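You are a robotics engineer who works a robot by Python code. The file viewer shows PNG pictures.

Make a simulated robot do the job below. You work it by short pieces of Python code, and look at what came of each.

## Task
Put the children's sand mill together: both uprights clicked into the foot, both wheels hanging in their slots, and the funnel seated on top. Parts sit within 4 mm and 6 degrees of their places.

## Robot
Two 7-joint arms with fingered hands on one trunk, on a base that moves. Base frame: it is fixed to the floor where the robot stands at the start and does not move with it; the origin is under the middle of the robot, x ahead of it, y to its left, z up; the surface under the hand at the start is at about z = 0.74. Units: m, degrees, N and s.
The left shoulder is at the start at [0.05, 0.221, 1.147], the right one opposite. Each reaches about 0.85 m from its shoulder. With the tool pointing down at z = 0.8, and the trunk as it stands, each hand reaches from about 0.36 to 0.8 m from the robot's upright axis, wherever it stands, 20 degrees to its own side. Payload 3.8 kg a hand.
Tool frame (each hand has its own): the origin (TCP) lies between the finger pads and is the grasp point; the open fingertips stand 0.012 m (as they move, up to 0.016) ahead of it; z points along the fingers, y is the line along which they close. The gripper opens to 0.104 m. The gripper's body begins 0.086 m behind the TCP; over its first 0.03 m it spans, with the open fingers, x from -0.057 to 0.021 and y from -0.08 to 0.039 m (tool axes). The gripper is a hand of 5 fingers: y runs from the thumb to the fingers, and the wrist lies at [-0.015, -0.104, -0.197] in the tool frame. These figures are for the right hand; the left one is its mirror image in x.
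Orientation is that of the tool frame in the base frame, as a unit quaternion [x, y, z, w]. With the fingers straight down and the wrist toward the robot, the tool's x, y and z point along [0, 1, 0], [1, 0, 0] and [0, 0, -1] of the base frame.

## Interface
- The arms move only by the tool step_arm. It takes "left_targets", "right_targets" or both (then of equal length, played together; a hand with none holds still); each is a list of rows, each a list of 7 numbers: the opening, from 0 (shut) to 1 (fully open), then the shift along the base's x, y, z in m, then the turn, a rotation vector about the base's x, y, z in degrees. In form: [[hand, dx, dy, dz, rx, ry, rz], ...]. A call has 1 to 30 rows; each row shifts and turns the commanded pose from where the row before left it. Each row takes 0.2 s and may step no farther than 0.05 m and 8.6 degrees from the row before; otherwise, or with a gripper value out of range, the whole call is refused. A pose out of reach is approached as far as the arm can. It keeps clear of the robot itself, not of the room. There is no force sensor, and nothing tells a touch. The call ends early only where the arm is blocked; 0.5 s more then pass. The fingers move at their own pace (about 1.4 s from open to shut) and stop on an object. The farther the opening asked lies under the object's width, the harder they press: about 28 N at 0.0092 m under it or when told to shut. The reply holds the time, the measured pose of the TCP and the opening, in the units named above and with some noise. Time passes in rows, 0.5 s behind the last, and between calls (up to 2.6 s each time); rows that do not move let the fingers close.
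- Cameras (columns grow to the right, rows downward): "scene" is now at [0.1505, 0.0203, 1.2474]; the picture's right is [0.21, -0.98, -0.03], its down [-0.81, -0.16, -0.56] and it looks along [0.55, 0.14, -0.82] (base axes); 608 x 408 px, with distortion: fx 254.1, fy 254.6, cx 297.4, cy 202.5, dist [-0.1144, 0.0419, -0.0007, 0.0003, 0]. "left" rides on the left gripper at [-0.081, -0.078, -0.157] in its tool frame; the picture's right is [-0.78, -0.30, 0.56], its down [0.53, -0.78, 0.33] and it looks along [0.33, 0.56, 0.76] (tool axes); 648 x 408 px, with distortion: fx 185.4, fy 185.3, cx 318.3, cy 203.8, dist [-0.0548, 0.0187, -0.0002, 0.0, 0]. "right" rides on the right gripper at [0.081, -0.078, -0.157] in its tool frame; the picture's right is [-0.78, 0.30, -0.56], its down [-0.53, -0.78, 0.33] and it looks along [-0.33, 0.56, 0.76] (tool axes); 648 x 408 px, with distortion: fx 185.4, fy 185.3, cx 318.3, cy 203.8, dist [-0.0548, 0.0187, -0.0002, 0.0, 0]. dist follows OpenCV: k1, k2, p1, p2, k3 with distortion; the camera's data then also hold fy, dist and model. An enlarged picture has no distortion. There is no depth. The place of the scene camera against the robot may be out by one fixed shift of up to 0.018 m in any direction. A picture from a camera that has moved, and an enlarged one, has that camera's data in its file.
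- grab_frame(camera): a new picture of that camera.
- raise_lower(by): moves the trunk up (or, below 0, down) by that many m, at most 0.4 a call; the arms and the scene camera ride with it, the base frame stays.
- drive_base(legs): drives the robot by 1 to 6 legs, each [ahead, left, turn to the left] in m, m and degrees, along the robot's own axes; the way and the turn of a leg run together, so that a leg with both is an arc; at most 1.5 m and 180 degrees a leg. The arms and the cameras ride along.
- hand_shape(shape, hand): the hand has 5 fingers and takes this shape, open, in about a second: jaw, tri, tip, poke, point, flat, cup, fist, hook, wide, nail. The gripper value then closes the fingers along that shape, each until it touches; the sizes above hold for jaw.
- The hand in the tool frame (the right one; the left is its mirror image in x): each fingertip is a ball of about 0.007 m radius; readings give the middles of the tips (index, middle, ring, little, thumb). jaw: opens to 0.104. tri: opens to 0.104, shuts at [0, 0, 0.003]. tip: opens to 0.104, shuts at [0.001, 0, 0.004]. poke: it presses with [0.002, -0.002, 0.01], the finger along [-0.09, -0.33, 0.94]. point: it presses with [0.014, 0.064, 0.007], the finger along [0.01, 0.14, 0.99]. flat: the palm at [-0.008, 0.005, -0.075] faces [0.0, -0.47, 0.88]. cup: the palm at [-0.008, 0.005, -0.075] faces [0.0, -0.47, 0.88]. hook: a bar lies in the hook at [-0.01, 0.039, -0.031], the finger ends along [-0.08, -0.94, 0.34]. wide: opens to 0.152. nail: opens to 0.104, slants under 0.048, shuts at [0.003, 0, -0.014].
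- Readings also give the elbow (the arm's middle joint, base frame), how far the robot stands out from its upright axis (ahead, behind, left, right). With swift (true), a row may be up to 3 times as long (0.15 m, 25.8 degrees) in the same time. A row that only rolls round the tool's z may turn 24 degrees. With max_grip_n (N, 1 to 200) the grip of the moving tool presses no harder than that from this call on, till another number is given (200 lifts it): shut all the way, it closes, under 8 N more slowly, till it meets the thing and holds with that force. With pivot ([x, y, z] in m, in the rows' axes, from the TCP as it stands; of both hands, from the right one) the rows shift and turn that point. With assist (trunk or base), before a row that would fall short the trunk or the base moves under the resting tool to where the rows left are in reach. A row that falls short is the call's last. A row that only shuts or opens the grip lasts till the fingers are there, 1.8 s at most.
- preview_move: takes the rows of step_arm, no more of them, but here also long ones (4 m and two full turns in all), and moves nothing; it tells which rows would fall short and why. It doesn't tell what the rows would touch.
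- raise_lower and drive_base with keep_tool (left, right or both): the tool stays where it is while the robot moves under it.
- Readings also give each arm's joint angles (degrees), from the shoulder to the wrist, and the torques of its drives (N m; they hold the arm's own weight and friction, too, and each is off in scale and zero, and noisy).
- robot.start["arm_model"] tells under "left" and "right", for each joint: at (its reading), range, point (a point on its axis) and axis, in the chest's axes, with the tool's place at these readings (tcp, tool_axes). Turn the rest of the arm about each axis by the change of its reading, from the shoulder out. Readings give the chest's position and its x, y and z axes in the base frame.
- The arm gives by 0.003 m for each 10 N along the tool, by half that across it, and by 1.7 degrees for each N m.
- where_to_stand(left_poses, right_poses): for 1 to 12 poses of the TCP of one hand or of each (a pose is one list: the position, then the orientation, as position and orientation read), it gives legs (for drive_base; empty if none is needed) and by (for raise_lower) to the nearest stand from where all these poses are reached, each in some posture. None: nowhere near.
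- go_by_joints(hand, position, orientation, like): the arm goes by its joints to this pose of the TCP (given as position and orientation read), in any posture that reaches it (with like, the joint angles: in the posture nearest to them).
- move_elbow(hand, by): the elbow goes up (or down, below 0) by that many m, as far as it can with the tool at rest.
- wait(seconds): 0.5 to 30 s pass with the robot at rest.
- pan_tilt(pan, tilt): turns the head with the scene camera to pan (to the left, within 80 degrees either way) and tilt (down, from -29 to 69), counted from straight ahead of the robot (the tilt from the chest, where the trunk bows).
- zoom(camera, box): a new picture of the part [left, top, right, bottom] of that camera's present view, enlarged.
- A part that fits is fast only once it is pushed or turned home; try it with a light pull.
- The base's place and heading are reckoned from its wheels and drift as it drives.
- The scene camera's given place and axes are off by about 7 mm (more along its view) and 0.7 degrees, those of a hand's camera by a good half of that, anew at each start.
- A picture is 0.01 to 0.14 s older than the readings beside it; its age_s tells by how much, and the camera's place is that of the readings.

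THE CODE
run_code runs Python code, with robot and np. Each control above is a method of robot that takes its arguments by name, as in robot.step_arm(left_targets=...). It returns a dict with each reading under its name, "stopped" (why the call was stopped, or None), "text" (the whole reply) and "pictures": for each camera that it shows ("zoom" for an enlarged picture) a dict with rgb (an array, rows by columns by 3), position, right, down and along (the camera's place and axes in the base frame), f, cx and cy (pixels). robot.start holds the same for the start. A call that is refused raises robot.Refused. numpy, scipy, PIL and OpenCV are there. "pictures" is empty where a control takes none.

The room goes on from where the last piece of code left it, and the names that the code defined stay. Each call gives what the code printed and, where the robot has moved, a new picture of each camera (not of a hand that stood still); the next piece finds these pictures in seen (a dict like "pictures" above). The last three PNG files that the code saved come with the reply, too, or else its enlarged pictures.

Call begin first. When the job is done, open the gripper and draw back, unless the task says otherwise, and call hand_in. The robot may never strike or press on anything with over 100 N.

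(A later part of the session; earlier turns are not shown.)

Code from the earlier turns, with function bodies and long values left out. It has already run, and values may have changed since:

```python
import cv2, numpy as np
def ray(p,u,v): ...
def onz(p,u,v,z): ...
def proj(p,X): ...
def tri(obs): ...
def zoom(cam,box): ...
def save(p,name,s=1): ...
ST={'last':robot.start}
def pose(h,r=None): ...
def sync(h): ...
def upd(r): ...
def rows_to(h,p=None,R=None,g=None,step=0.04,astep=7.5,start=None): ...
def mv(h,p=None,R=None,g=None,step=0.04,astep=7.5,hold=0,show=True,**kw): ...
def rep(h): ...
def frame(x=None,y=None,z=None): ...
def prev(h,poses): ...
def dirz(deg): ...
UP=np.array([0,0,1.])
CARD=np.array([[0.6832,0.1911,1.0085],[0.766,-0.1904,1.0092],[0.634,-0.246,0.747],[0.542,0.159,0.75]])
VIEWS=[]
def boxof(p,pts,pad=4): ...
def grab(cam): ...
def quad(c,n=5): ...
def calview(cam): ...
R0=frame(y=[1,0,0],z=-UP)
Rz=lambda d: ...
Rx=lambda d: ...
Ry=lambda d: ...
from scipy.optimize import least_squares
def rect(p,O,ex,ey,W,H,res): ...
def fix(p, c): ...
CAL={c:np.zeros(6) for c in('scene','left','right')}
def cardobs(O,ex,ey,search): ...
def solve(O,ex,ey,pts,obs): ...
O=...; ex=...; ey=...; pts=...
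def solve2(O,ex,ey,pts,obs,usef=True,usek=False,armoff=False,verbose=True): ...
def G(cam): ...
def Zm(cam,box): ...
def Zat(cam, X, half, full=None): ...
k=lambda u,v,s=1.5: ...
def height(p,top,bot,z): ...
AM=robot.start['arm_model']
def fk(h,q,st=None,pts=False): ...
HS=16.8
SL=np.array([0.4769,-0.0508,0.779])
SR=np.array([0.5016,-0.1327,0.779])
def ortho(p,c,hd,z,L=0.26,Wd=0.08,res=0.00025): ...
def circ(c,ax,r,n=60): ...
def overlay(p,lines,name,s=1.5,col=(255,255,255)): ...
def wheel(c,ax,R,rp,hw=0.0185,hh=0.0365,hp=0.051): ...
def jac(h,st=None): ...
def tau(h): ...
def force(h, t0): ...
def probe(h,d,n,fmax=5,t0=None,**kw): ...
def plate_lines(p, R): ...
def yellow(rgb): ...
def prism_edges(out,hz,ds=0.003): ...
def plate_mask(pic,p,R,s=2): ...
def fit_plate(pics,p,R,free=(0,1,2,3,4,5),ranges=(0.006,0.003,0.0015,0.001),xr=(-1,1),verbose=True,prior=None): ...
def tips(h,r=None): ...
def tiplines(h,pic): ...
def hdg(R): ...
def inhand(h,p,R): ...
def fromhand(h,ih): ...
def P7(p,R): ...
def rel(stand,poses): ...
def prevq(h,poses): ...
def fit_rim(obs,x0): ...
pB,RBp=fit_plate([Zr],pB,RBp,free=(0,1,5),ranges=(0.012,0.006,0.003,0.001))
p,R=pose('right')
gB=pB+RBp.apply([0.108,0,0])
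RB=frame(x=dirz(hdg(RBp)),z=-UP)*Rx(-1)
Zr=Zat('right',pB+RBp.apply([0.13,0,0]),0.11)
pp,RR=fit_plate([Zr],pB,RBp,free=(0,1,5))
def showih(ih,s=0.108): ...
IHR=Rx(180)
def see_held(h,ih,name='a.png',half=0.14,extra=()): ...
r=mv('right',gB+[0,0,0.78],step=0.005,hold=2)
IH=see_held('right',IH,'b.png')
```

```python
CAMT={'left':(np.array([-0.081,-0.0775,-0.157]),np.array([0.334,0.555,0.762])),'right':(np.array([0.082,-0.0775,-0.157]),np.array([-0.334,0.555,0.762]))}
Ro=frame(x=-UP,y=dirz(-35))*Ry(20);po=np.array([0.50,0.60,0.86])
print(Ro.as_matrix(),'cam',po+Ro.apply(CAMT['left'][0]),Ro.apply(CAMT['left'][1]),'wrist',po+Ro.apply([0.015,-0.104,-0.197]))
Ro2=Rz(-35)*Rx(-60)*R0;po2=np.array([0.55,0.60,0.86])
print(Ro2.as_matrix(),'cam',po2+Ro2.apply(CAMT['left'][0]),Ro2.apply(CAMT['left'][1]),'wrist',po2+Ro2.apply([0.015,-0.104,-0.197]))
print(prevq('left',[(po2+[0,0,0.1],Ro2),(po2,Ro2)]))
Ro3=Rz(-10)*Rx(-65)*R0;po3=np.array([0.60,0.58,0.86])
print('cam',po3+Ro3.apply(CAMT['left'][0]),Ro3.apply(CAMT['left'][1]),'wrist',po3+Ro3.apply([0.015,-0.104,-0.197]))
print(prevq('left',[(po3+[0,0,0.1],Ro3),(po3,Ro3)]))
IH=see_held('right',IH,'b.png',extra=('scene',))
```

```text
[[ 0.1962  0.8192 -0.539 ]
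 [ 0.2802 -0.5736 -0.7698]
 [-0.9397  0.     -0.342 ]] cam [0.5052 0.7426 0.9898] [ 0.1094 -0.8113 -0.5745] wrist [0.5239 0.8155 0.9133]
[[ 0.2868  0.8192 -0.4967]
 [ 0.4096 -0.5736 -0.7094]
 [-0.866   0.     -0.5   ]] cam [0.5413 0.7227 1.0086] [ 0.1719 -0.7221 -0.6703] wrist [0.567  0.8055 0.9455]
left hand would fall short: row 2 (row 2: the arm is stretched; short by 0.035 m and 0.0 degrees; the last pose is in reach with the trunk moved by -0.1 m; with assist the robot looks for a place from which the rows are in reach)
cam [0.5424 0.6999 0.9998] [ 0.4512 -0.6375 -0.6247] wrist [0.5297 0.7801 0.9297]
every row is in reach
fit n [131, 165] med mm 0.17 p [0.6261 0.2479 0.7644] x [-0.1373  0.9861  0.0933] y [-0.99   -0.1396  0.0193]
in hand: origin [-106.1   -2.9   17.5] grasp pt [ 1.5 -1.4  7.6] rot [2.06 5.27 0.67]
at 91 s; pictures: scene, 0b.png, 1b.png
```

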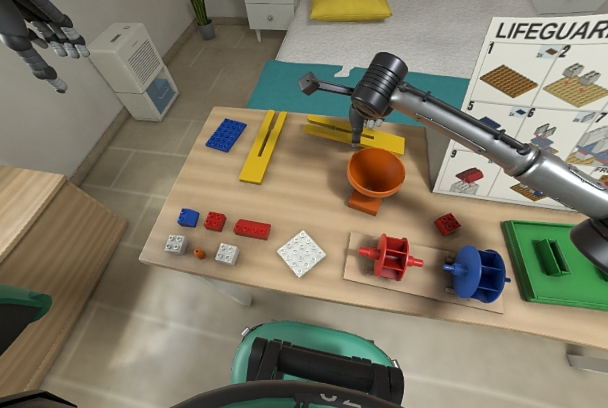

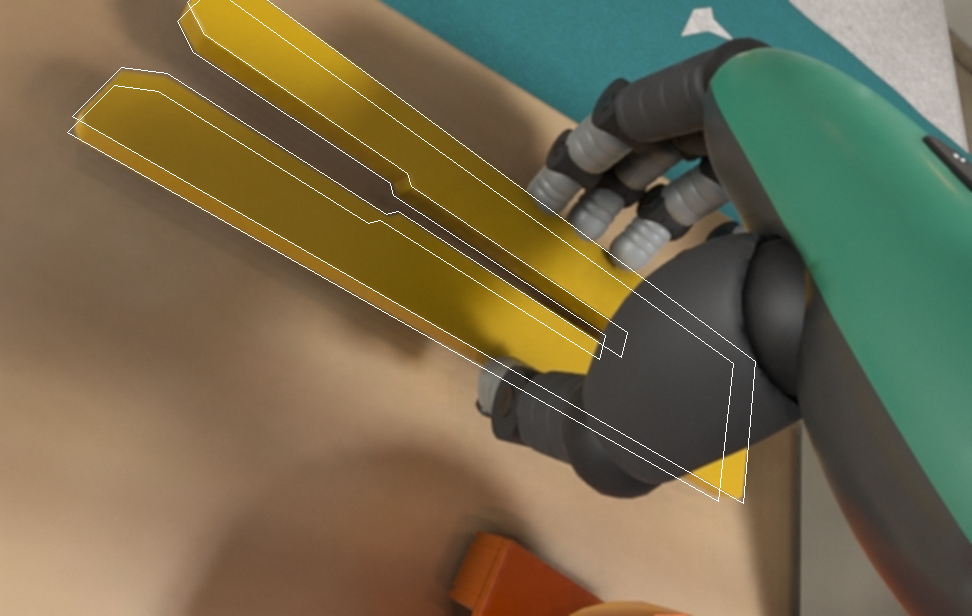

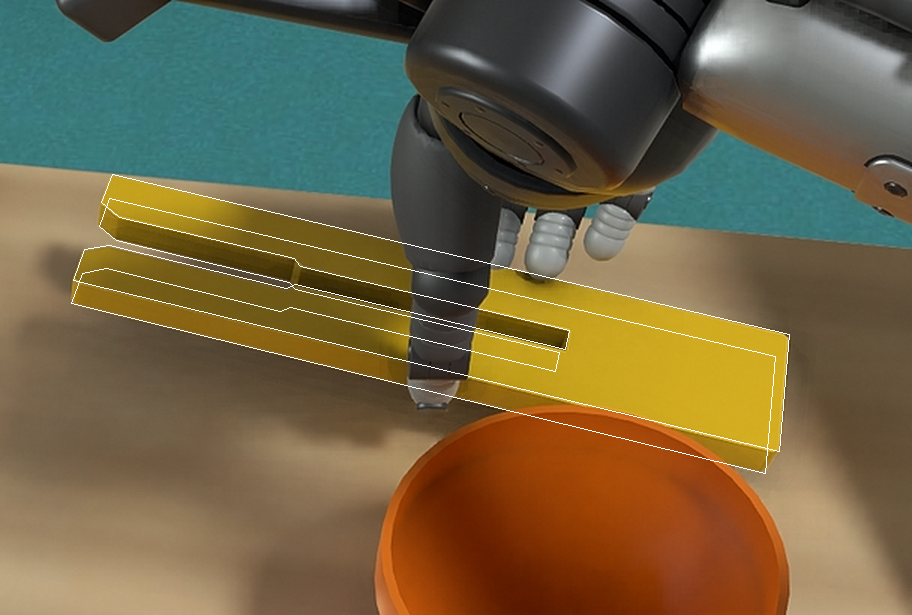

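```python
mv('left',po3+[0,0.04,0.1],Ro3);mv('left',po3+[0,0.02,0.02],hold=1)
Zl=Zat('left',pose('right')[0],0.06);save(Zl,'a.png',1.5)
IH=see_held('right',IH,'b.png',extra=('scene','left'))
```

```text
left p [0.5997 0.6187 0.9576] err mm [-0.3 -1.3 -2.4] rot err [-0.1  -0.28  0.18] w 0.0735 q [74.7, 40.1, -30.9, 44.8, 115.7, -86.1, -4.1] t 93.5
left p [0.5988 0.5981 0.8788] err mm [-1.2 -1.9 -1.2] rot err [ 0.09 -0.17  0.39] w 0.0735 q [66.1, 38.4, -31.4, 45.6, 117.1, -80.9, -10.9] t 95.4
fit n [115, 163, 201] med mm 0.24 p [0.6247 0.2477 0.7621] x [-0.1182  0.9878  0.1014] y [-0.9928 -0.1198  0.0093]
in hand: origin [-105.7   -3.9   19.6] grasp pt [ 1.7 -0.4  8.7] rot [1.34 5.8  1.79]
at 95 s; pictures: scene, left, 0b.png, 1b.png, 2b.png
```

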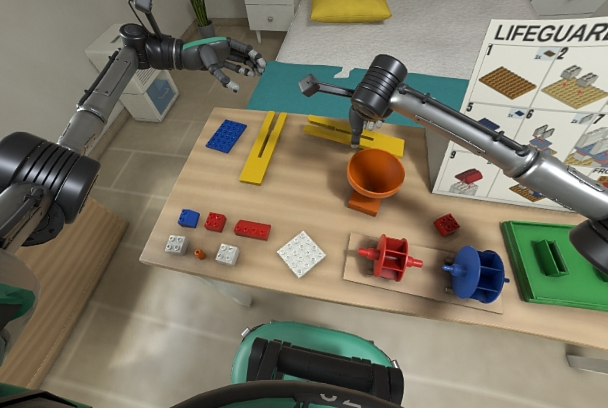

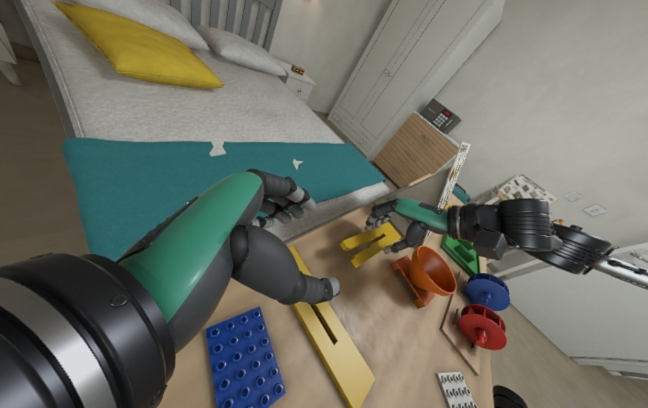

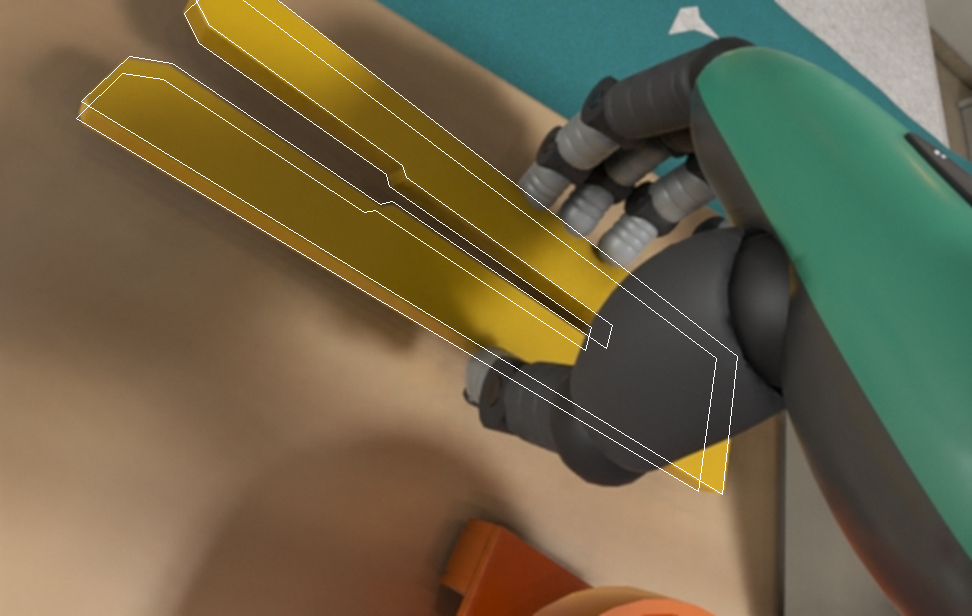

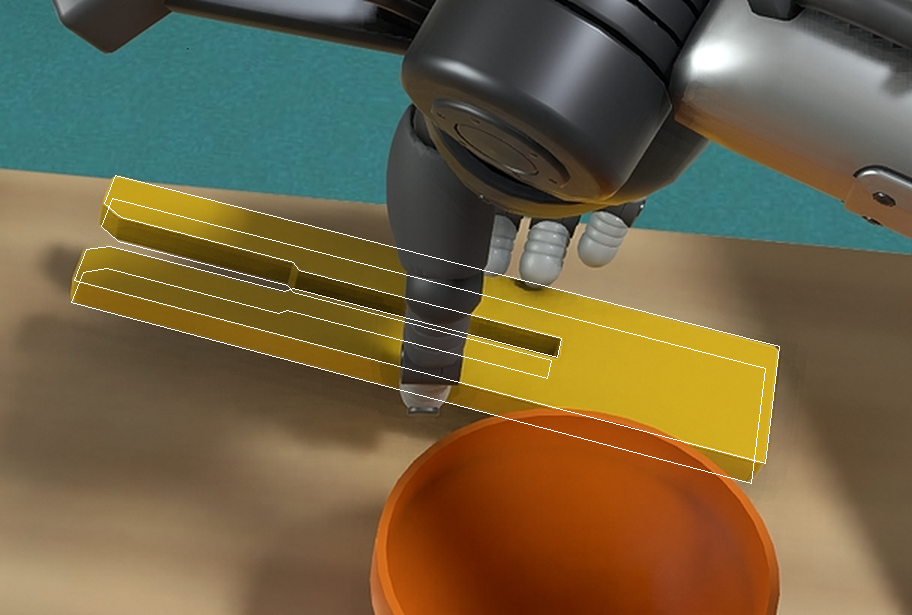

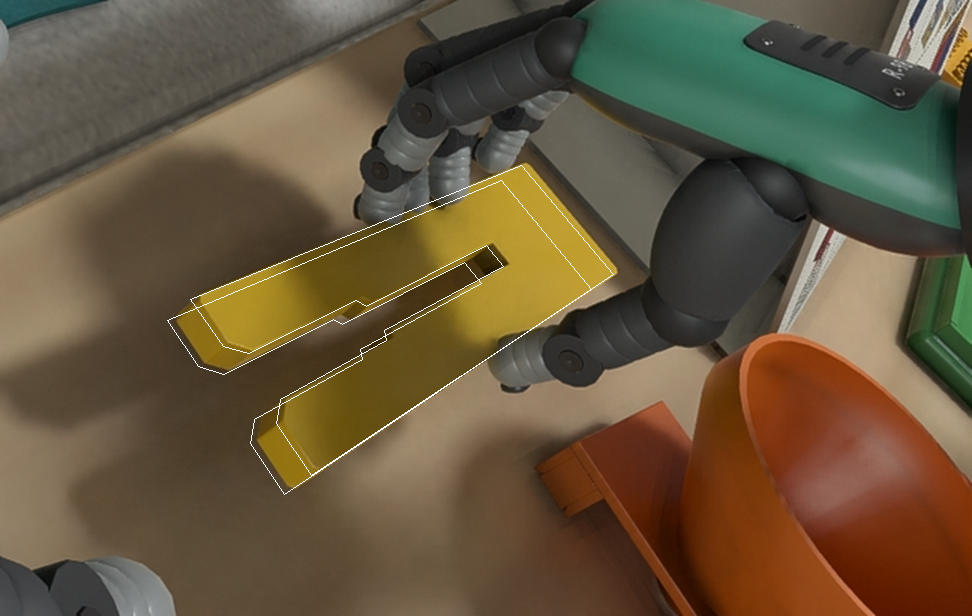

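```python
BOX=[160,140,400,320]
def heldfit(h,ih,box=None):
    Z=Zm(h,box or BOX);p,R=fromhand(h,ih);p,R=fit_plate([Z],p,R,verbose=False,ranges=(0.004,0.002,0.001,0.001));ih=inhand(h,p,R);showih(ih);return ih,Z
ims=[]
for i in range(4):
    ih,Z=heldfit('right',IH);ims.append(Z['rgb']);print(ST['last']['right_fingertips'])
    upd(robot.wait(seconds=3))
save(np.dstack([ims[0][...,0],ims[-1][...,0],ims[-1][...,0]]),'a.png',1.5)
```

```text
in hand: origin [-105.6   -5.1   18.4] grasp pt [ 1.8 -1.1  8.5] rot [0.79 5.31 2.11]
[[0.0061, 0.0274, 0.0036], [-0.0111, 0.0266, 0.0039], [-0.0271, 0.0236, -0.0006], [-0.0429, 0.0232, -0.0113], [0.0013, -0.0319, 0.0024]]
in hand: origin [-105.5   -4.2   21.3] grasp pt [ 1.8 -0.9  8.7] rot [0.89 6.72 1.69]
[[0.0061, 0.0274, 0.0036], [-0.0114, 0.028, 0.0031], [-0.0271, 0.0236, -0.0006], [-0.0429, 0.0232, -0.0113], [0.0001, -0.0312, 0.0028]]
in hand: origin [-105.4   -4.3   21.4] grasp pt [ 1.8 -1.   8.7] rot [0.98 6.77 1.69]
[[0.0061, 0.0274, 0.0036], [-0.0114, 0.028, 0.0031], [-0.0271, 0.0236, -0.0006], [-0.0429, 0.0232, -0.0113], [0.0001, -0.0312, 0.0028]]
in hand: origin [-105.4   -4.4   21.5] grasp pt [ 1.8 -1.   8.8] rot [0.81 6.79 1.75]
[[0.0061, 0.0274, 0.0036], [-0.0103, 0.0277, 0.0038], [-0.0263, 0.0226, 0.0005], [-0.0429, 0.0232, -0.0113], [0.0001, -0.0312, 0.0028]]
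at 107 s; pictures: scene, a.png
```

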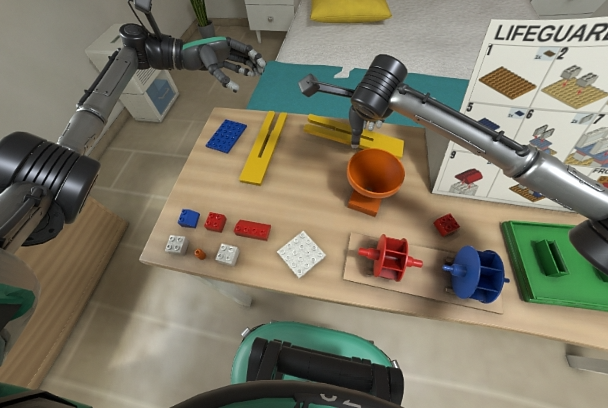

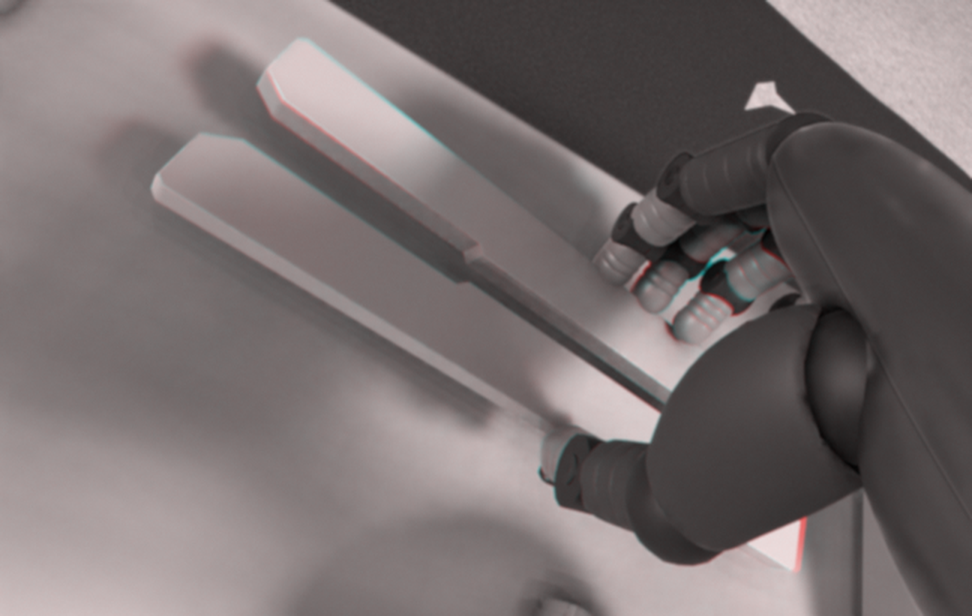

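```python
IH=ih
mv('left',[0.45,0.58,0.98])
mv('right',gB+[0,0,0.86],step=0.01);mv('right',gB+[-0.06,0,0.95],step=0.015,hold=1)
IH,_=heldfit('right',IH)
r=upd(robot.pan_tilt(pan=-40,tilt=42))
def plate_target(ih,pos,Rp):
    # tool pose that puts the plate frame at pos,Rp
    R=Rp*ih[1].inv();return np.array(pos)-R.apply(ih[0]),R
RPV=frame(x=UP,y=-dirz(HS))
pT,RT=plate_target(IH,SL+[0,0,0.07],RPV);print(pT,RT.as_matrix())
Rmid=Rz(HS)*Rx(40)*R0
print(prevq('right',[([0.49,0.12,1.0],Rmid),(pT+[-0.01,0,0.04],RT),(pT+[0,0,-0.11],RT)]))
```

```text
left p [0.4486 0.5783 0.984 ] err mm [-1.4 -1.7  4. ] rot err [ 0.12 -0.26  0.55] w 0.0735 q [29.1, 73.9, -9.1, 98.0, 139.2, -66.9, 4.3] t 108.9
right p [0.6107 0.3543 0.8609] err mm [-2.4  2.3  0.9] rot err [-0.    0.11 -0.04] w 0.0377 q [81.5, 19.3, -69.2, 93.6, 34.8, -89.8, 66.9] t 111.0
right p [0.5549 0.3513 0.9497] err mm [ 1.8 -0.7 -0.3] rot err [ 0.09  0.03 -0.2 ] w 0.0377 q [87.5, 18.1, -63.8, 104.3, 41.0, -104.8, 70.4] t 113.0
in hand: origin [-103.    -5.2   20.9] grasp pt [ 4.6 -0.7 12.2] rot [-4.13  4.51  2.6 ]
[ 0.4821 -0.0622  0.9535] [[-0.0682  0.9326 -0.3545]
 [ 0.0598  0.3585  0.9316]
 [ 0.9959  0.0424 -0.0802]]
every row is in reach
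at 115 s; pictures: scene, right, left, 274_zoom.png
```

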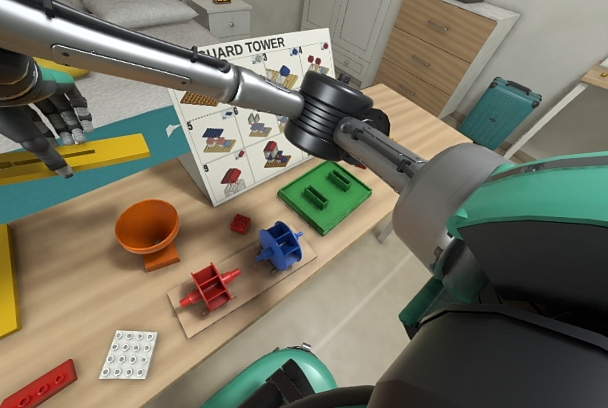

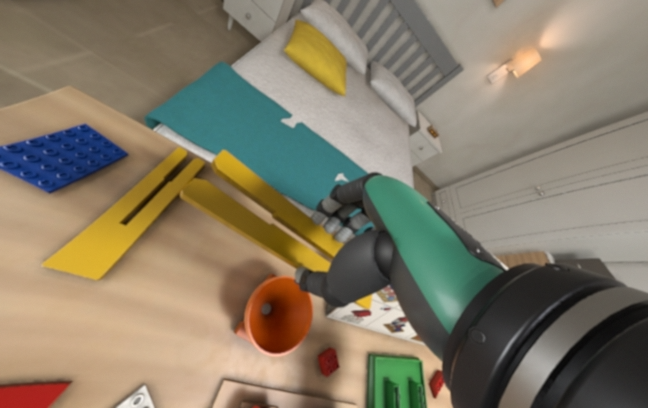

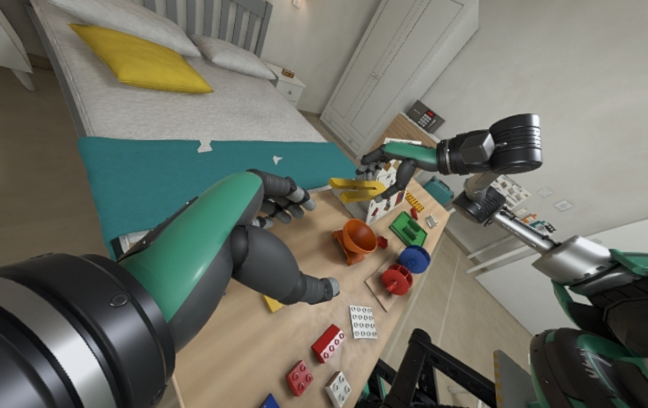

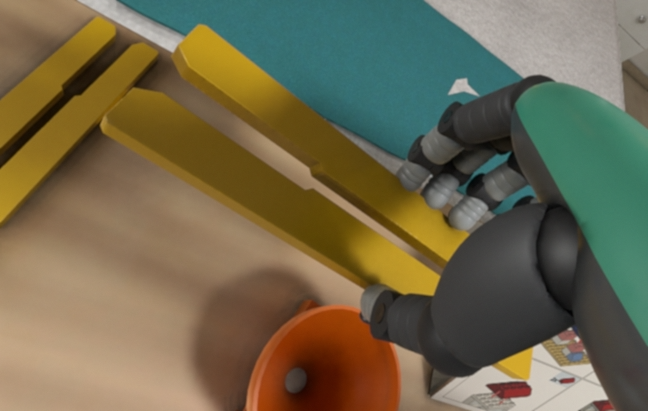

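```python
IH=see_held('right',ih,'b.png',extra=('scene','left'))
pT,RT=plate_target(IH,SL+[0,0,0.07],RPV);print(pT,RT.as_matrix())
mv('right',[0.49,0.12,1.0],Rmid,step=0.02,astep=4)
mv('right',pT+[-0.01,0,0.02],RT,step=0.02,astep=4,hold=2)
print(ST['last']['right_elbow'],ST['last']['right_fingertips'])
```

```text
fit n [83, 115, 91] med mm 0.18 p [0.5604 0.2428 0.9343] x [-0.115   0.9859  0.1216] y [-0.989  -0.1251  0.079 ]
in hand: origin [-108.2  -11.2   14.9] grasp pt [-1.1 -7.4  2. ] rot [5.42 6.95 1.73]
[ 0.4844 -0.0511  0.9586] [[-0.0586  0.9793 -0.1937]
 [ 0.11    0.1992  0.9738]
 [ 0.9922  0.0358 -0.1194]]
right p [0.4881 0.1212 0.9984] err mm [-1.9  1.2 -1.6] rot err [-0.13  0.04 -0.07] w 0.0375 q [50.5, 107.8, -30.5, 134.7, 121.4, -35.5, 34.5] t 117.9
right p [ 0.474  -0.0483  0.9796] err mm [-0.4  2.8  1. ] rot err [-0.02 -0.03  0.01] w 0.0371 q [122.6, 122.0, -116.4, 110.7, 165.0, -60.7, -9.3] t 120.5
[0.0841, -0.2561, 1.0194] [[0.0061, 0.0274, 0.0036], [-0.0112, 0.0266, 0.0044], [-0.0262, 0.0234, 0.0], [-0.0429, 0.0232, -0.0113], [-0.0008, -0.0314, 0.0034]]
at 121 s; pictures: scene, right, 0b.png, 1b.png, 2b.png
```

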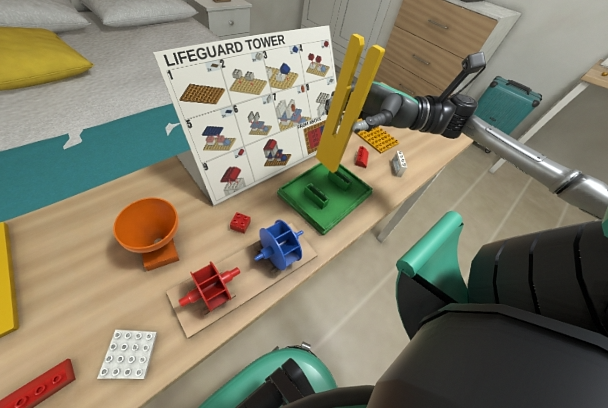

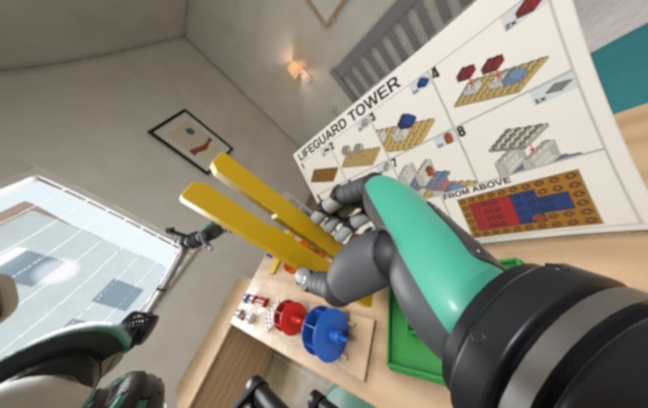

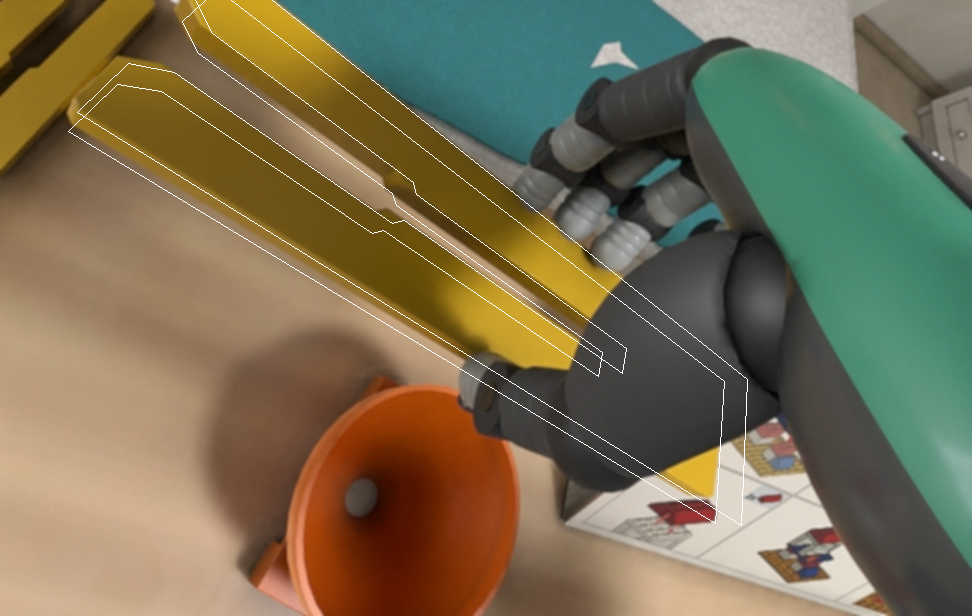

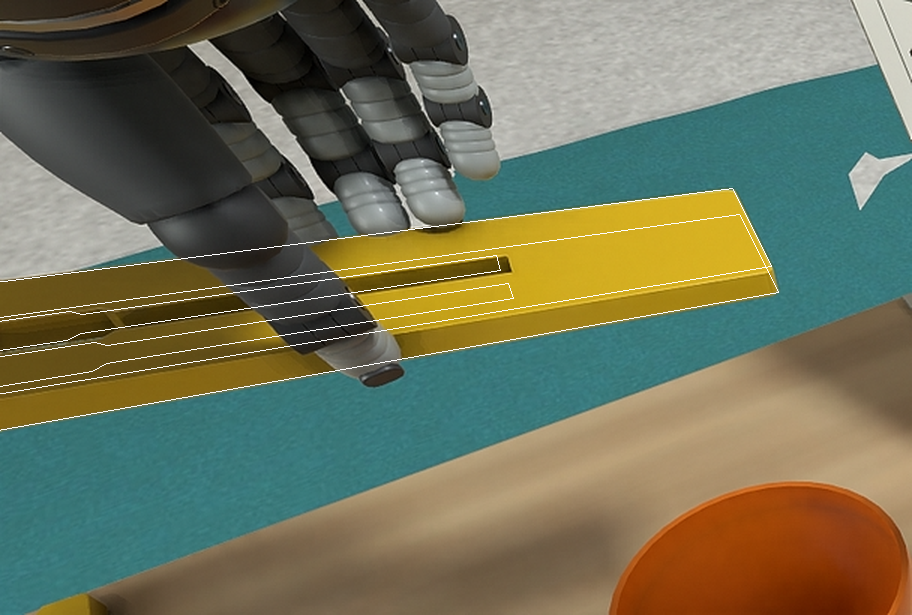

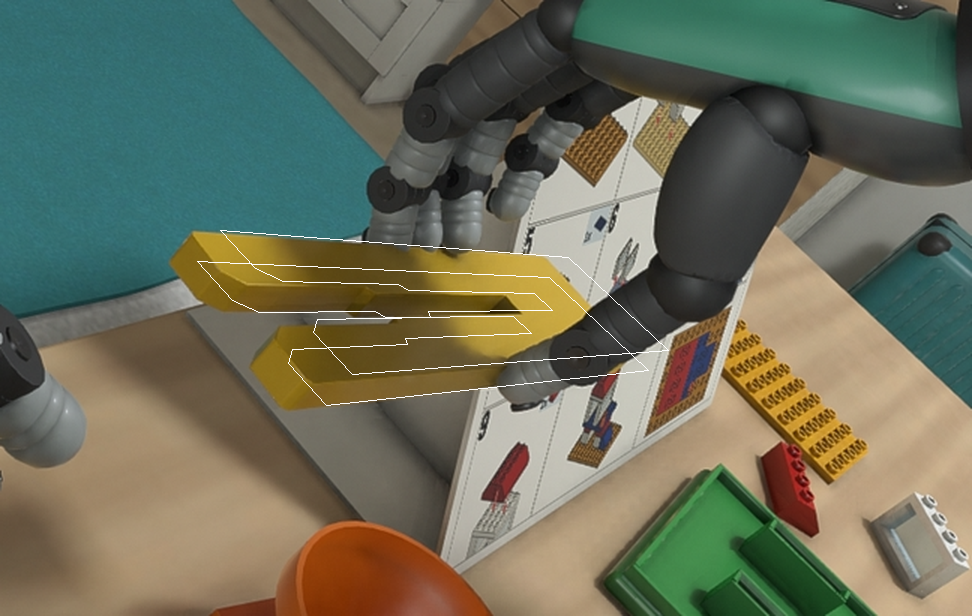

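```python
def ik(h,p,R,q0,st=None,bias=None):
    rg=np.array(AM[h]['range'])
    def f(q):
        pp,RR=fk(h,q,st);return np.r_[(pp-p)*1000,(RR*R.inv()).as_rotvec(degrees=True)*3,(q-q0)*0.002]
    s=least_squares(f,np.clip(q0,rg[:,0]+.1,rg[:,1]-.1),bounds=(rg[:,0],rg[:,1]));return s.x,np.linalg.norm(s.fun[:6])
rng=np.random.default_rng(0)
def postures(h,p,R,n=25):
    rg=np.array(AM[h]['range']);out=[]
    for i in range(n):
        q,e=ik(h,np.array(p),R,rng.uniform(rg[:,0],rg[:,1]))
        if e<0.5: out.append((q,fk(h,q,None,True)[2][3]))
    out.sort(key=lambda a:(np.sign(a[0][5]),a[1][2]))
    for q,el in out: print(np.round(q),np.round(el,2),'margin',np.min(np.minimum(q-rg[:,0],rg[:,1]-q)).round())
pT,RT=plate_target(ih,SL+[0,0,-0.02],RPV)
postures('right',pT,RT)
# card reference
CO=(O.copy(),ex.copy(),ey.copy());CRES=0.0005
refv=[v for v in VIEWS if v['cam']=='scene'][1];CREF=np.zeros((680,900),np.float32)
for t in refv['tiles']:
    im,m=rect(fix(t,CAL['scene']),O,ex,ey,900,680,CRES);CREF[m]=cv2.cvtColor(im,cv2.COLOR_RGB2GRAY)[m]
CREF=cv2.GaussianBlur(CREF,(0,0),1.0);CP=np.round(pts/CRES).astype(int)
CAB=np.c_[pts[:,0]*1.0019+0.0017*pts[:,1]-0.0026*pts[:,0]**2-0.0033*pts[:,0]*pts[:,1],pts[:,1]*1.0016-0.0026*pts[:,0]*pts[:,1]-0.0033*pts[:,1]**2]
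CAL0={c:v.copy() for c,v in CAL.items()}
def card_match(ft,C,search):
    O_,ex_,ey_=C;im,m=rect(ft,O_,ex_,ey_,900,680,CRES);g=cv2.GaussianBlur(cv2.cvtColor(im,cv2.COLOR_RGB2GRAY).astype(np.float32),(0,0),1.0);r=22;out=[]
    for kk,(x,y) in enumerate(CP):
        x0,y0=max(0,x-r-search),max(0,y-r-search);S=g[y0:y+r+search+1,x0:x+r+search+1];T=CREF[y-r:y+r+1,x-r:x+r+1]
        c=cv2.matchTemplate(S,T,cv2.TM_CCOEFF_NORMED);_,mx,_,(i,j)=cv2.minMaxLoc(c)
        if mx<0.85 or i in(0,c.shape[1]-1) or j in (0,c.shape[0]-1) or not m[y0+j:y0+j+2*r+1,x0+i:x0+i+2*r+1].all(): continue
        di=0.5*(c[j,i-1]-c[j,i+1])/(c[j,i-1]-2*c[j,i]+c[j,i+1]);dj=0.5*(c[j-1,i]-c[j+1,i])/(c[j-1,i]-2*c[j,i]+c[j+1,i])
        out.append((kk,*proj(ft,O_+(x0+i+di+r)*CRES*ex_+(y0+j+dj+r)*CRES*ey_)[0]))
    return np.array(out).reshape(-1,3)
def card_tiles(cam):
    p=grab(cam);mt=(CARD[0]+CARD[1])/2;mb=(CARD[2]+CARD[3])/2;T=[]
    for c in ([CARD[0],mt,mb,CARD[3]],[mt,CARD[1],CARD[2],mb]):
        bx=boxof(p,quad(np.array(c)))
        if bx[2]-bx[0]>20 and bx[3]-bx[1]>20: T.append(zoom(cam,bx))
    return T
def cardX(C,kk): return C[0]+CAB[kk,:1]*C[1]+CAB[kk,1:]*C[2]
def cres(ft,C,m):
    X=cardX(C,m[:,0].astype(int));return ((proj(ft,X)-m[:,1:])*(((X-ft['position'])@ft['along'])/ft['f'])[:,None]*1000).ravel()
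def reg_card(tiles,C):
    # planar drift of the base frame: x,y,yaw (+ small z)
    for s in(50,10,5):
        ms=[card_match(t,C,s) for t in tiles];c0=C[0]+0.2*C[1]
        def app(x): R=Rz(x[3]);return (c0+x[:3]+R.apply(C[0]-c0),R.apply(C[1]),R.apply(C[2]))
        f=lambda x:np.r_[np.concatenate([cres(t,app(x),m) for t,m in zip(tiles,ms) if len(m)]),x[2]*1000]
        so=least_squares(f,np.zeros(4),loss='cauchy',f_scale=max(0.5,s/10),x_scale=[.001,.001,.001,.1]);C=app(so.x)
    print('card n',[len(m) for m in ms],'res',[np.median(np.abs(cres(t,C,m))).round(2) for t,m in zip(tiles,ms) if len(m)],'shift',(C[0]+0.2*C[1]-CO[0]-0.2*CO[1])*1000,'yaw',np.degrees(np.cross(CO[1],C[1])[2]))
    return C
def reg_scene(C):
    T=card_tiles('scene');c=CAL['scene'].copy()
    for s in(60,10,5):
        ms=[card_match(fix(t,c),C,s) for t in T]
        f=lambda x:np.r_[np.concatenate([cres(fix(t,x),C,m) for t,m in zip(T,ms) if len(m)]),np.degrees(x[:3]-CAL0['scene'][:3])*5]
        so=least_squares(f,c,loss='cauchy',f_scale=max(0.5,s/10),x_scale=0.001);c=so.x
    print('scene n',[len(m) for m in ms],'res',np.median(np.abs(so.fun)).round(2),np.degrees(c[:3]),c[3:]*1000);CAL['scene']=c
TR=[fix(t,CAL['right']) for t in card_tiles('right')]
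C1=reg_card(TR,CO)
```

```text
[  19.   12.   57.   94.   94. -115.   12.] [ 0.21 -0.05  0.8 ] margin 0.0
[-13.  40.  37.  94. 132. -82.  -2.] [ 0.12 -0.19  0.88] margin 32.0
[-15.  42.  36.  94. 134. -80.  -4.] [ 0.12 -0.19  0.88] margin 30.0
[-27.  53.  33.  94. 150. -72. -14.] [ 0.12 -0.23  0.94] margin 14.0
[  76.  100. -104.   94. -164.  -68.  -48.] [ 0.18 -0.27  1.08] margin 0.0
[  26.  102.  -62.   94. -152.  -71.  -56.] [ 0.21 -0.26  1.11] margin 12.0
[ 124.   32.  139.   94.  -94. -115.  -83.] [ 0.41 -0.09  1.14] margin 0.0
[ 126.   34.  140.   94.  -96. -113.  -83.] [ 0.4  -0.1   1.15] margin 2.0
[  19.   12.   57.   94.  -86.  115. -168.] [ 0.21 -0.05  0.8 ] margin 0.0
[  19.   12.   57.   94.  -86.  115. -168.] [ 0.21 -0.05  0.8 ] margin 0.0
[  15.   14.   54.   94.  -82.  111. -169.] [ 0.2  -0.06  0.8 ] margin 3.0
[   6.   21.   48.   94.  -72.  101. -171.] [ 0.16 -0.1   0.81] margin 1.0
[   4.   23.   46.   94.  -69.   99. -172.] [ 0.16 -0.11  0.82] margin 0.0
[   4.   23.   46.   94.  -69.   99. -172.] [ 0.16 -0.11  0.82] margin 0.0
[   4.   23.   46.   94.  -69.   99. -172.] [ 0.16 -0.11  0.82] margin 0.0
[-31.  57.  33.  94. -25.  71. 163.] [ 0.12 -0.24  0.95] margin 9.0
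[ 104.  103. -126.   94.    8.   67.  138.] [ 0.16 -0.27  1.06] margin 21.0
[ 104.  103. -126.   94.    8.   67.  138.] [ 0.17 -0.27  1.06] margin 21.0
[  73.  100. -101.   94.   17.   68.  132.] [ 0.18 -0.26  1.09] margin 40.0
[126.  34. 140.  94.  84. 113.  97.] [ 0.4  -0.1   1.15] margin 2.0
card n [66, 102] res [np.float64(0.13), np.float64(0.13)] shift [-0.9875  3.6821  0.7243] yaw -0.29562455360509754
at 121 s; pictures: 288_zoom.png, 289_zoom.png
```

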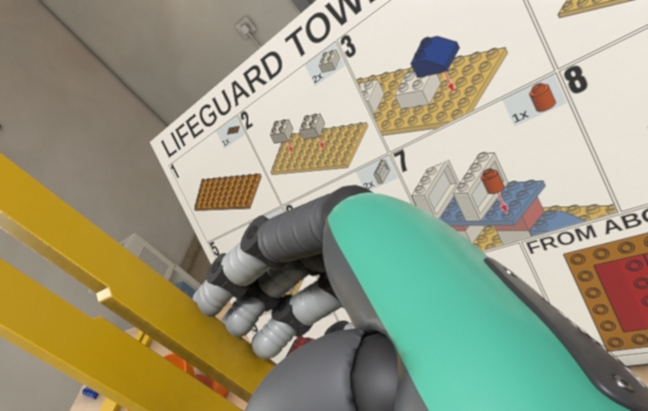

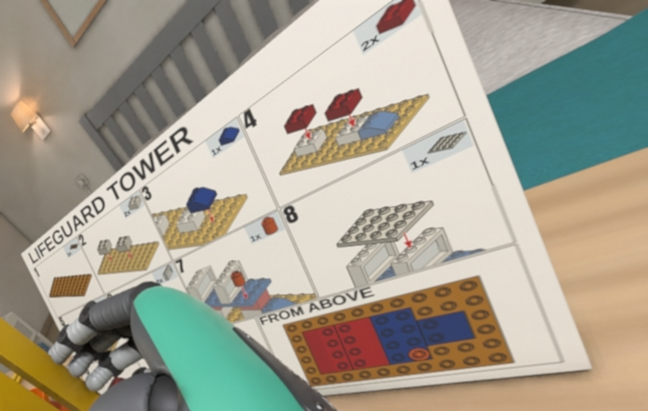

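```python
reg_scene(C1)
def drift(X,C=None):
    C=C or C1;A=np.stack([CO[1],CO[2],np.cross(CO[1],CO[2])],1);B=np.stack([C[1],C[2],np.cross(C[1],C[2])],1);return (np.array(X)-CO[0])@(B@A.T).T+C[0]
SL1,SR1=drift(SL),drift(SR);print(SL1,SR1)
for S_ in(SL1,SR1):
  pT,RT=plate_target(ih,S_+[0,0,-0.035],RPV)
  for d in(Rz(0),Rz(4),Rz(-4),Rx(4),Rx(-4),Ry(4),Ry(-4)):
    print(prevq('right',[(pT+[0,0,0.06],d*RT),(pT,d*RT)])[:150])
```

```text
scene n [140, 125] res 0.06 [-0.5044  0.3941  0.1601] [-14.5503  -4.2836 -20.4689]
[ 0.4755 -0.0457  0.7797] [ 0.4998 -0.1278  0.7797]
every row is in reach
every row is in reach
every row is in reach
every row is in reach
every row is in reach
every row is in reach
every row is in reach
right hand would fall short: row 2 (row 2: joint 3, 5 at its end (1 is at the shoulder); short by 0.041 m and 0.0 degrees; another posture of the arm 
right hand would fall short: row 2 (row 2: joint 3, 5 at its end (1 is at the shoulder); short by 0.061 m and 0.0 degrees; another posture of the arm 
every row is in reach
right hand would fall short: row 2 (row 2: joint 1, 3 at its end (1 is at the shoulder); short by 0.041 m and 0.0 degrees; another posture of the arm 
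right hand would fall short: row 2 (row 2: joint 1, 3 at its end (1 is at the shoulder); short by 0.012 m and 0.0 degrees; another posture of the arm 
right hand would fall short: row 2 (row 2: joint 3, 5 at its end (1 is at the shoulder); short by 0.038 m and 0.0 degrees; another posture of the arm 
right hand would fall short: row 2 (row 2: joint 1, 3 at its end (1 is at the shoulder); short by 0.031 m and 0.0 degrees; another posture of the arm
at 121 s; pictures: scene, 291_zoom.png, 292_zoom.png
```

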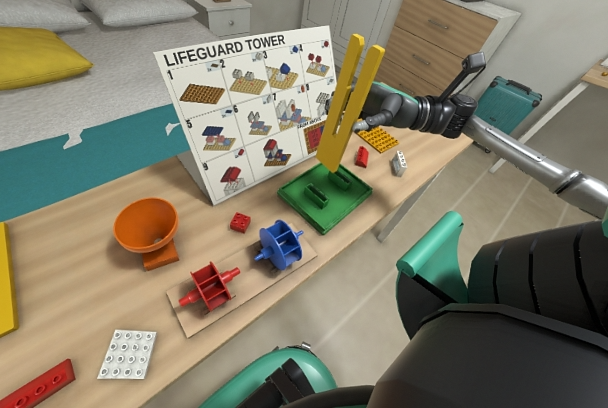

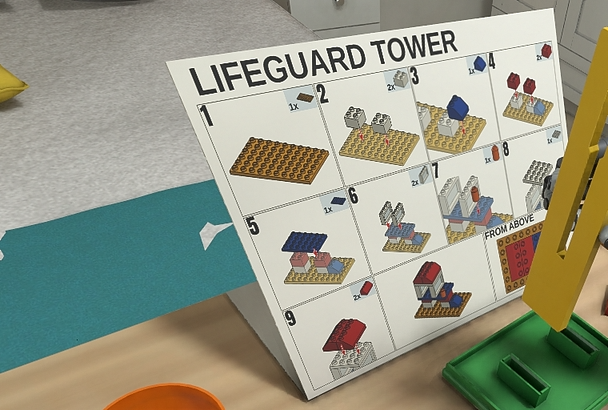

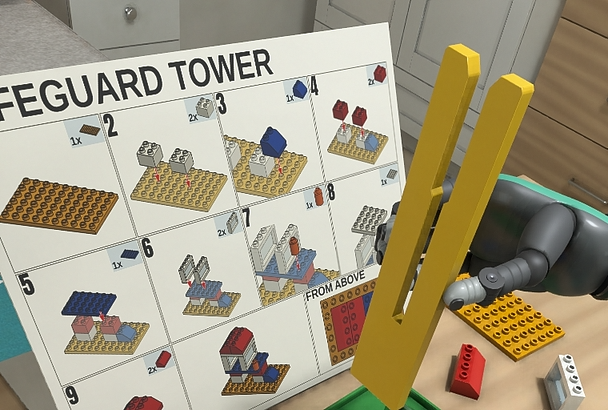

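```python
Robs=Rz(HS)*Rx(-75)*R0
camo=SL1+0.33*dirz(HS+90)+[0,0,0.25];pobs=camo-Robs.apply(CAMT['left'][0]);print(pobs,pobs+Robs.apply([0.015,-0.104,-0.197]))
print(prevq('left',[(pobs+[-0.02,0.05,0.05],Robs),(pobs,Robs)]))
mv('left',pobs+[-0.02,0.05,0.05],Robs,g=0.3);mv('left',pobs,hold=1)
pT,RT=plate_target(ih,SL1+[0,0,0.03],frame(x=UP,y=-dirz(16.5)))
mv('right',pT,RT,step=0.01,astep=2,hold=2)
IH=see_held('right',ih,'b.png',extra=('scene','left'),half=0.19)
```

```text
[0.4921 0.1675 0.9108] [0.3364 0.3233 0.9473]
every row is in reach
left p [0.4729 0.2153 0.9609] err mm [ 0.8 -2.2  0.1] rot err [ 0.17 -0.04 -0.04] w 0.0306 q [33.5, 29.0, -45.9, 136.6, 14.2, -49.4, 104.9] t 123.7
left p [0.4921 0.166  0.9083] err mm [ 0.  -1.5 -2.5] rot err [ 0.17 -0.04 -0.04] w 0.0306 q [30.9, 20.1, -52.5, 125.2, 3.6, -43.1, 104.7] t 124.7
right p [ 0.478  -0.0539  0.9184] err mm [-0.9  0.2  1.4] rot err [ 0.18 -0.14 -0.13] w 0.0371 q [140.4, 121.2, -136.5, 100.9, 158.2, -67.3, -13.2] t 126.6
fit n [142, 236, 202] med mm 0.72 p [ 0.4761 -0.0443  0.8124] x [-0.0208  0.0019  0.9998] y [-0.9609 -0.2762 -0.0195]
in hand: origin [-104.1   -2.9   22. ] grasp pt [ 3.3 -1.3 10.3] rot [0.43 6.22 0.84]
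at 127 s; pictures: scene, right, left, 0b.png, 1b.png, 2b.png
```

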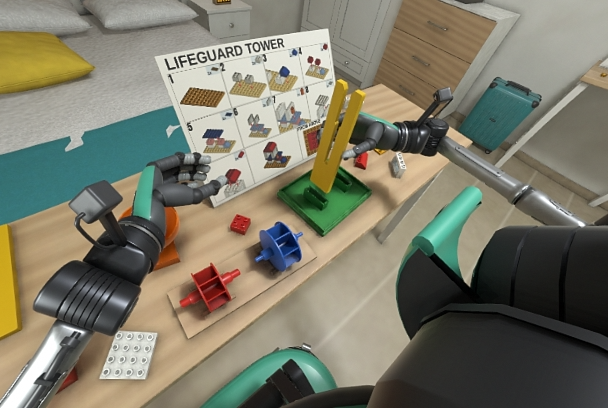

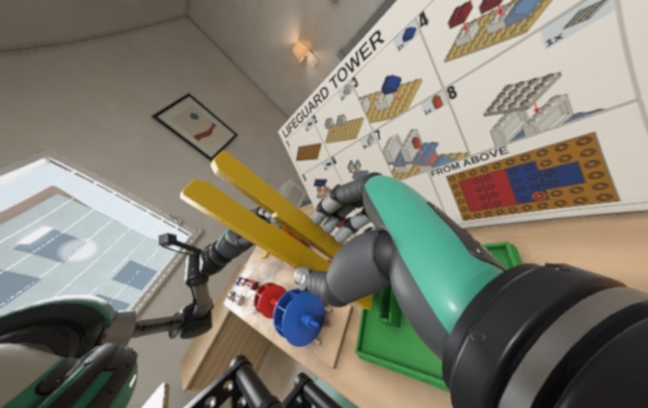

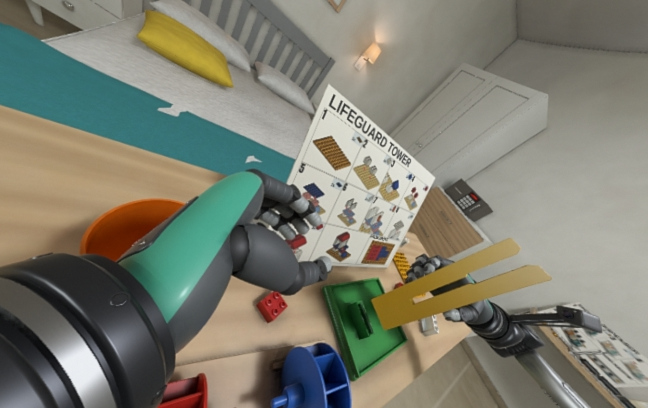

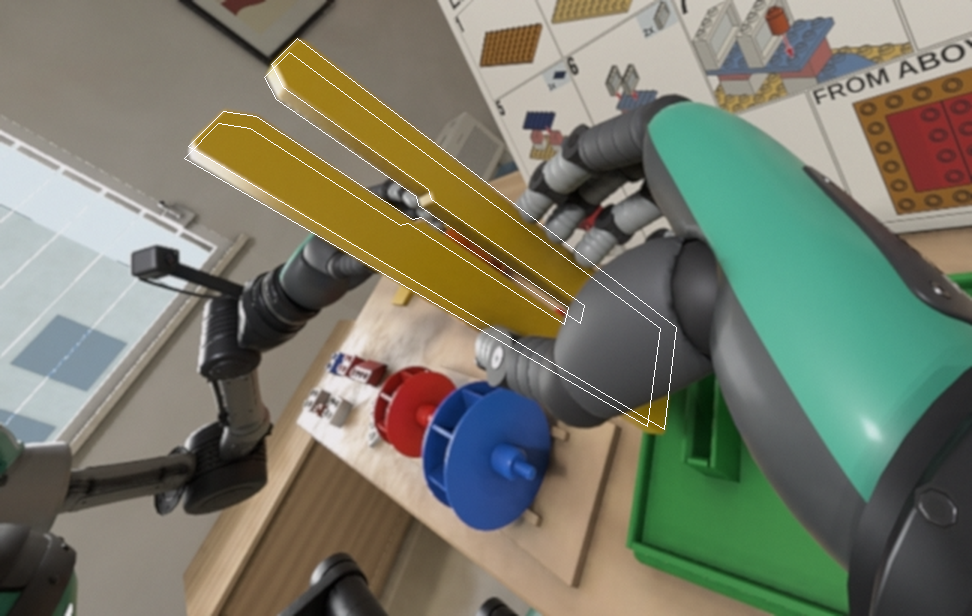

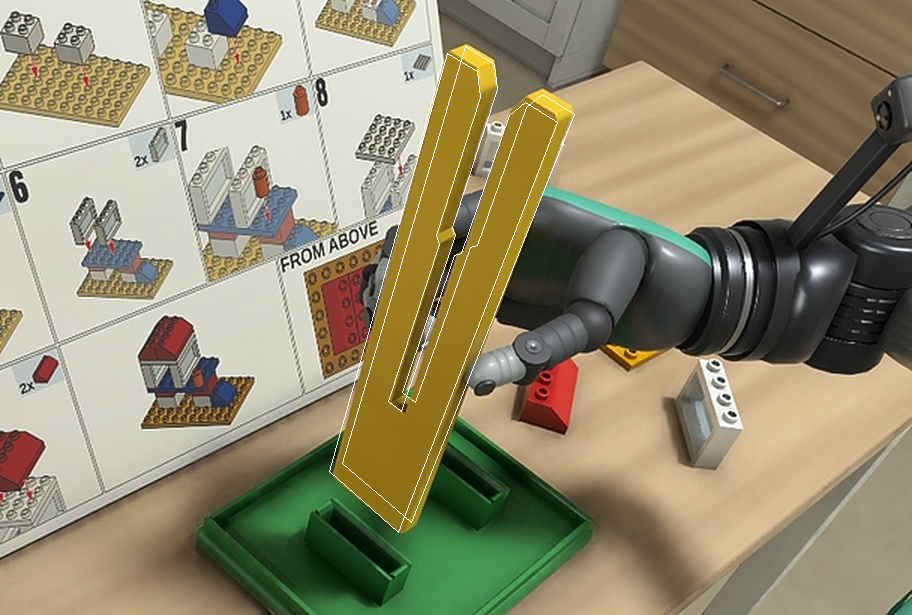

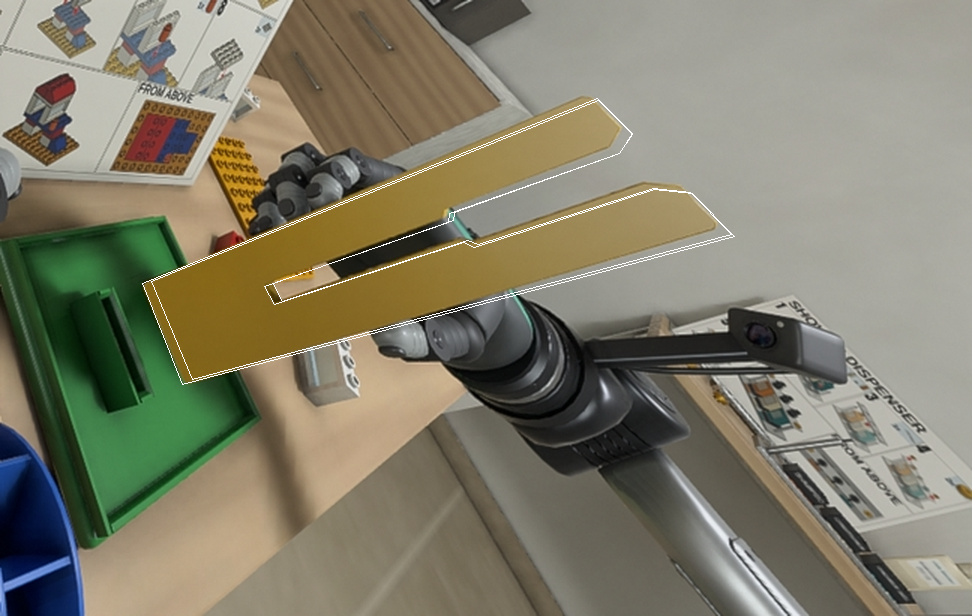

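```python
def reg_cam(cam,C=None,sig_t=2.5,sig_r=0.2):
    C=C or C1;T=card_tiles(cam);c=CAL[cam].copy();c0=c.copy()
    for s in(20,8,5):
        ms=[card_match(fix(t,c),C,s) for t in T]
        if sum(len(m) for m in ms)<20: print(cam,'few matches');return c0
        f=lambda x:np.r_[np.concatenate([cres(fix(t,x),C,m) for t,m in zip(T,ms) if len(m)]),np.degrees(x[:3]-c0[:3])/sig_r*0.5,(x[3:]-c0[3:])*1000/sig_t*0.5]
        so=least_squares(f,c,loss='soft_l1',f_scale=0.5,x_scale=0.001);c=so.x
    print(cam,'n',[len(m) for m in ms],'res',np.median(np.abs(so.fun)).round(2),'d',np.degrees(c[:3]-c0[:3]),(c[3:]-c0[3:])*1000);return c
NOW={}
def Zn(cam,X,half):
    old=CAL[cam];CAL[cam]=NOW.get(cam,old)
    try: return Zat(cam,X,half)
    finally: CAL[cam]=old
HS1=16.5
def sock_lines(S_,hd=None):
    R=Rz(hd or HS1);rc=lambda a,b,z:R.apply([[a,b,z],[-a,b,z],[-a,-b,z],[a,-b,z],[a,b,z]])+S_
    return [rc(0.0292,0.0095,0),rc(0.0292,0.0095,-0.029)]
for c in('left','right','scene'): NOW[c]=reg_cam(c)
p,R=fromhand('right',IH)
pics=[Zn(c,p+R.apply([0.11,0,0]),0.19) for c in('right','scene','left')]
p,R=fit_plate(pics,p,R);IH=inhand('right',p,R);showih(IH)
for i,c in enumerate(('right','scene','left')):
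    overlay(Zn(c,SL1+[0,0,0.01],0.065),plate_lines(p,R)+sock_lines(SL1)+sock_lines(SR1),f'{i}c.png')
```

```text
left n [139, 120] res 0.04 d [-0.4966  0.2033  0.2194] [-1.3018 -2.8622 -2.0549]
right n [79, 105] res 0.08 d [-0.1692  0.1409  0.1256] [-0.6126 -1.1024  0.9822]
scene n [137, 125] res 0.06 d [ 0.006   0.0125 -0.0033] [-0.3236  0.0281  0.2391]
fit n [152, 242, 279] med mm 0.44 p [ 0.4739 -0.0442  0.8124] x [-0.0048  0.003   1.    ] y [-0.9574 -0.2888 -0.0037]
in hand: origin [-104.    -5.    22.6] grasp pt [ 3.3 -1.7 10.6] rot [1.23 6.42 1.7 ]
at 127 s; pictures: 0c.png, 1c.png, 2c.png
```

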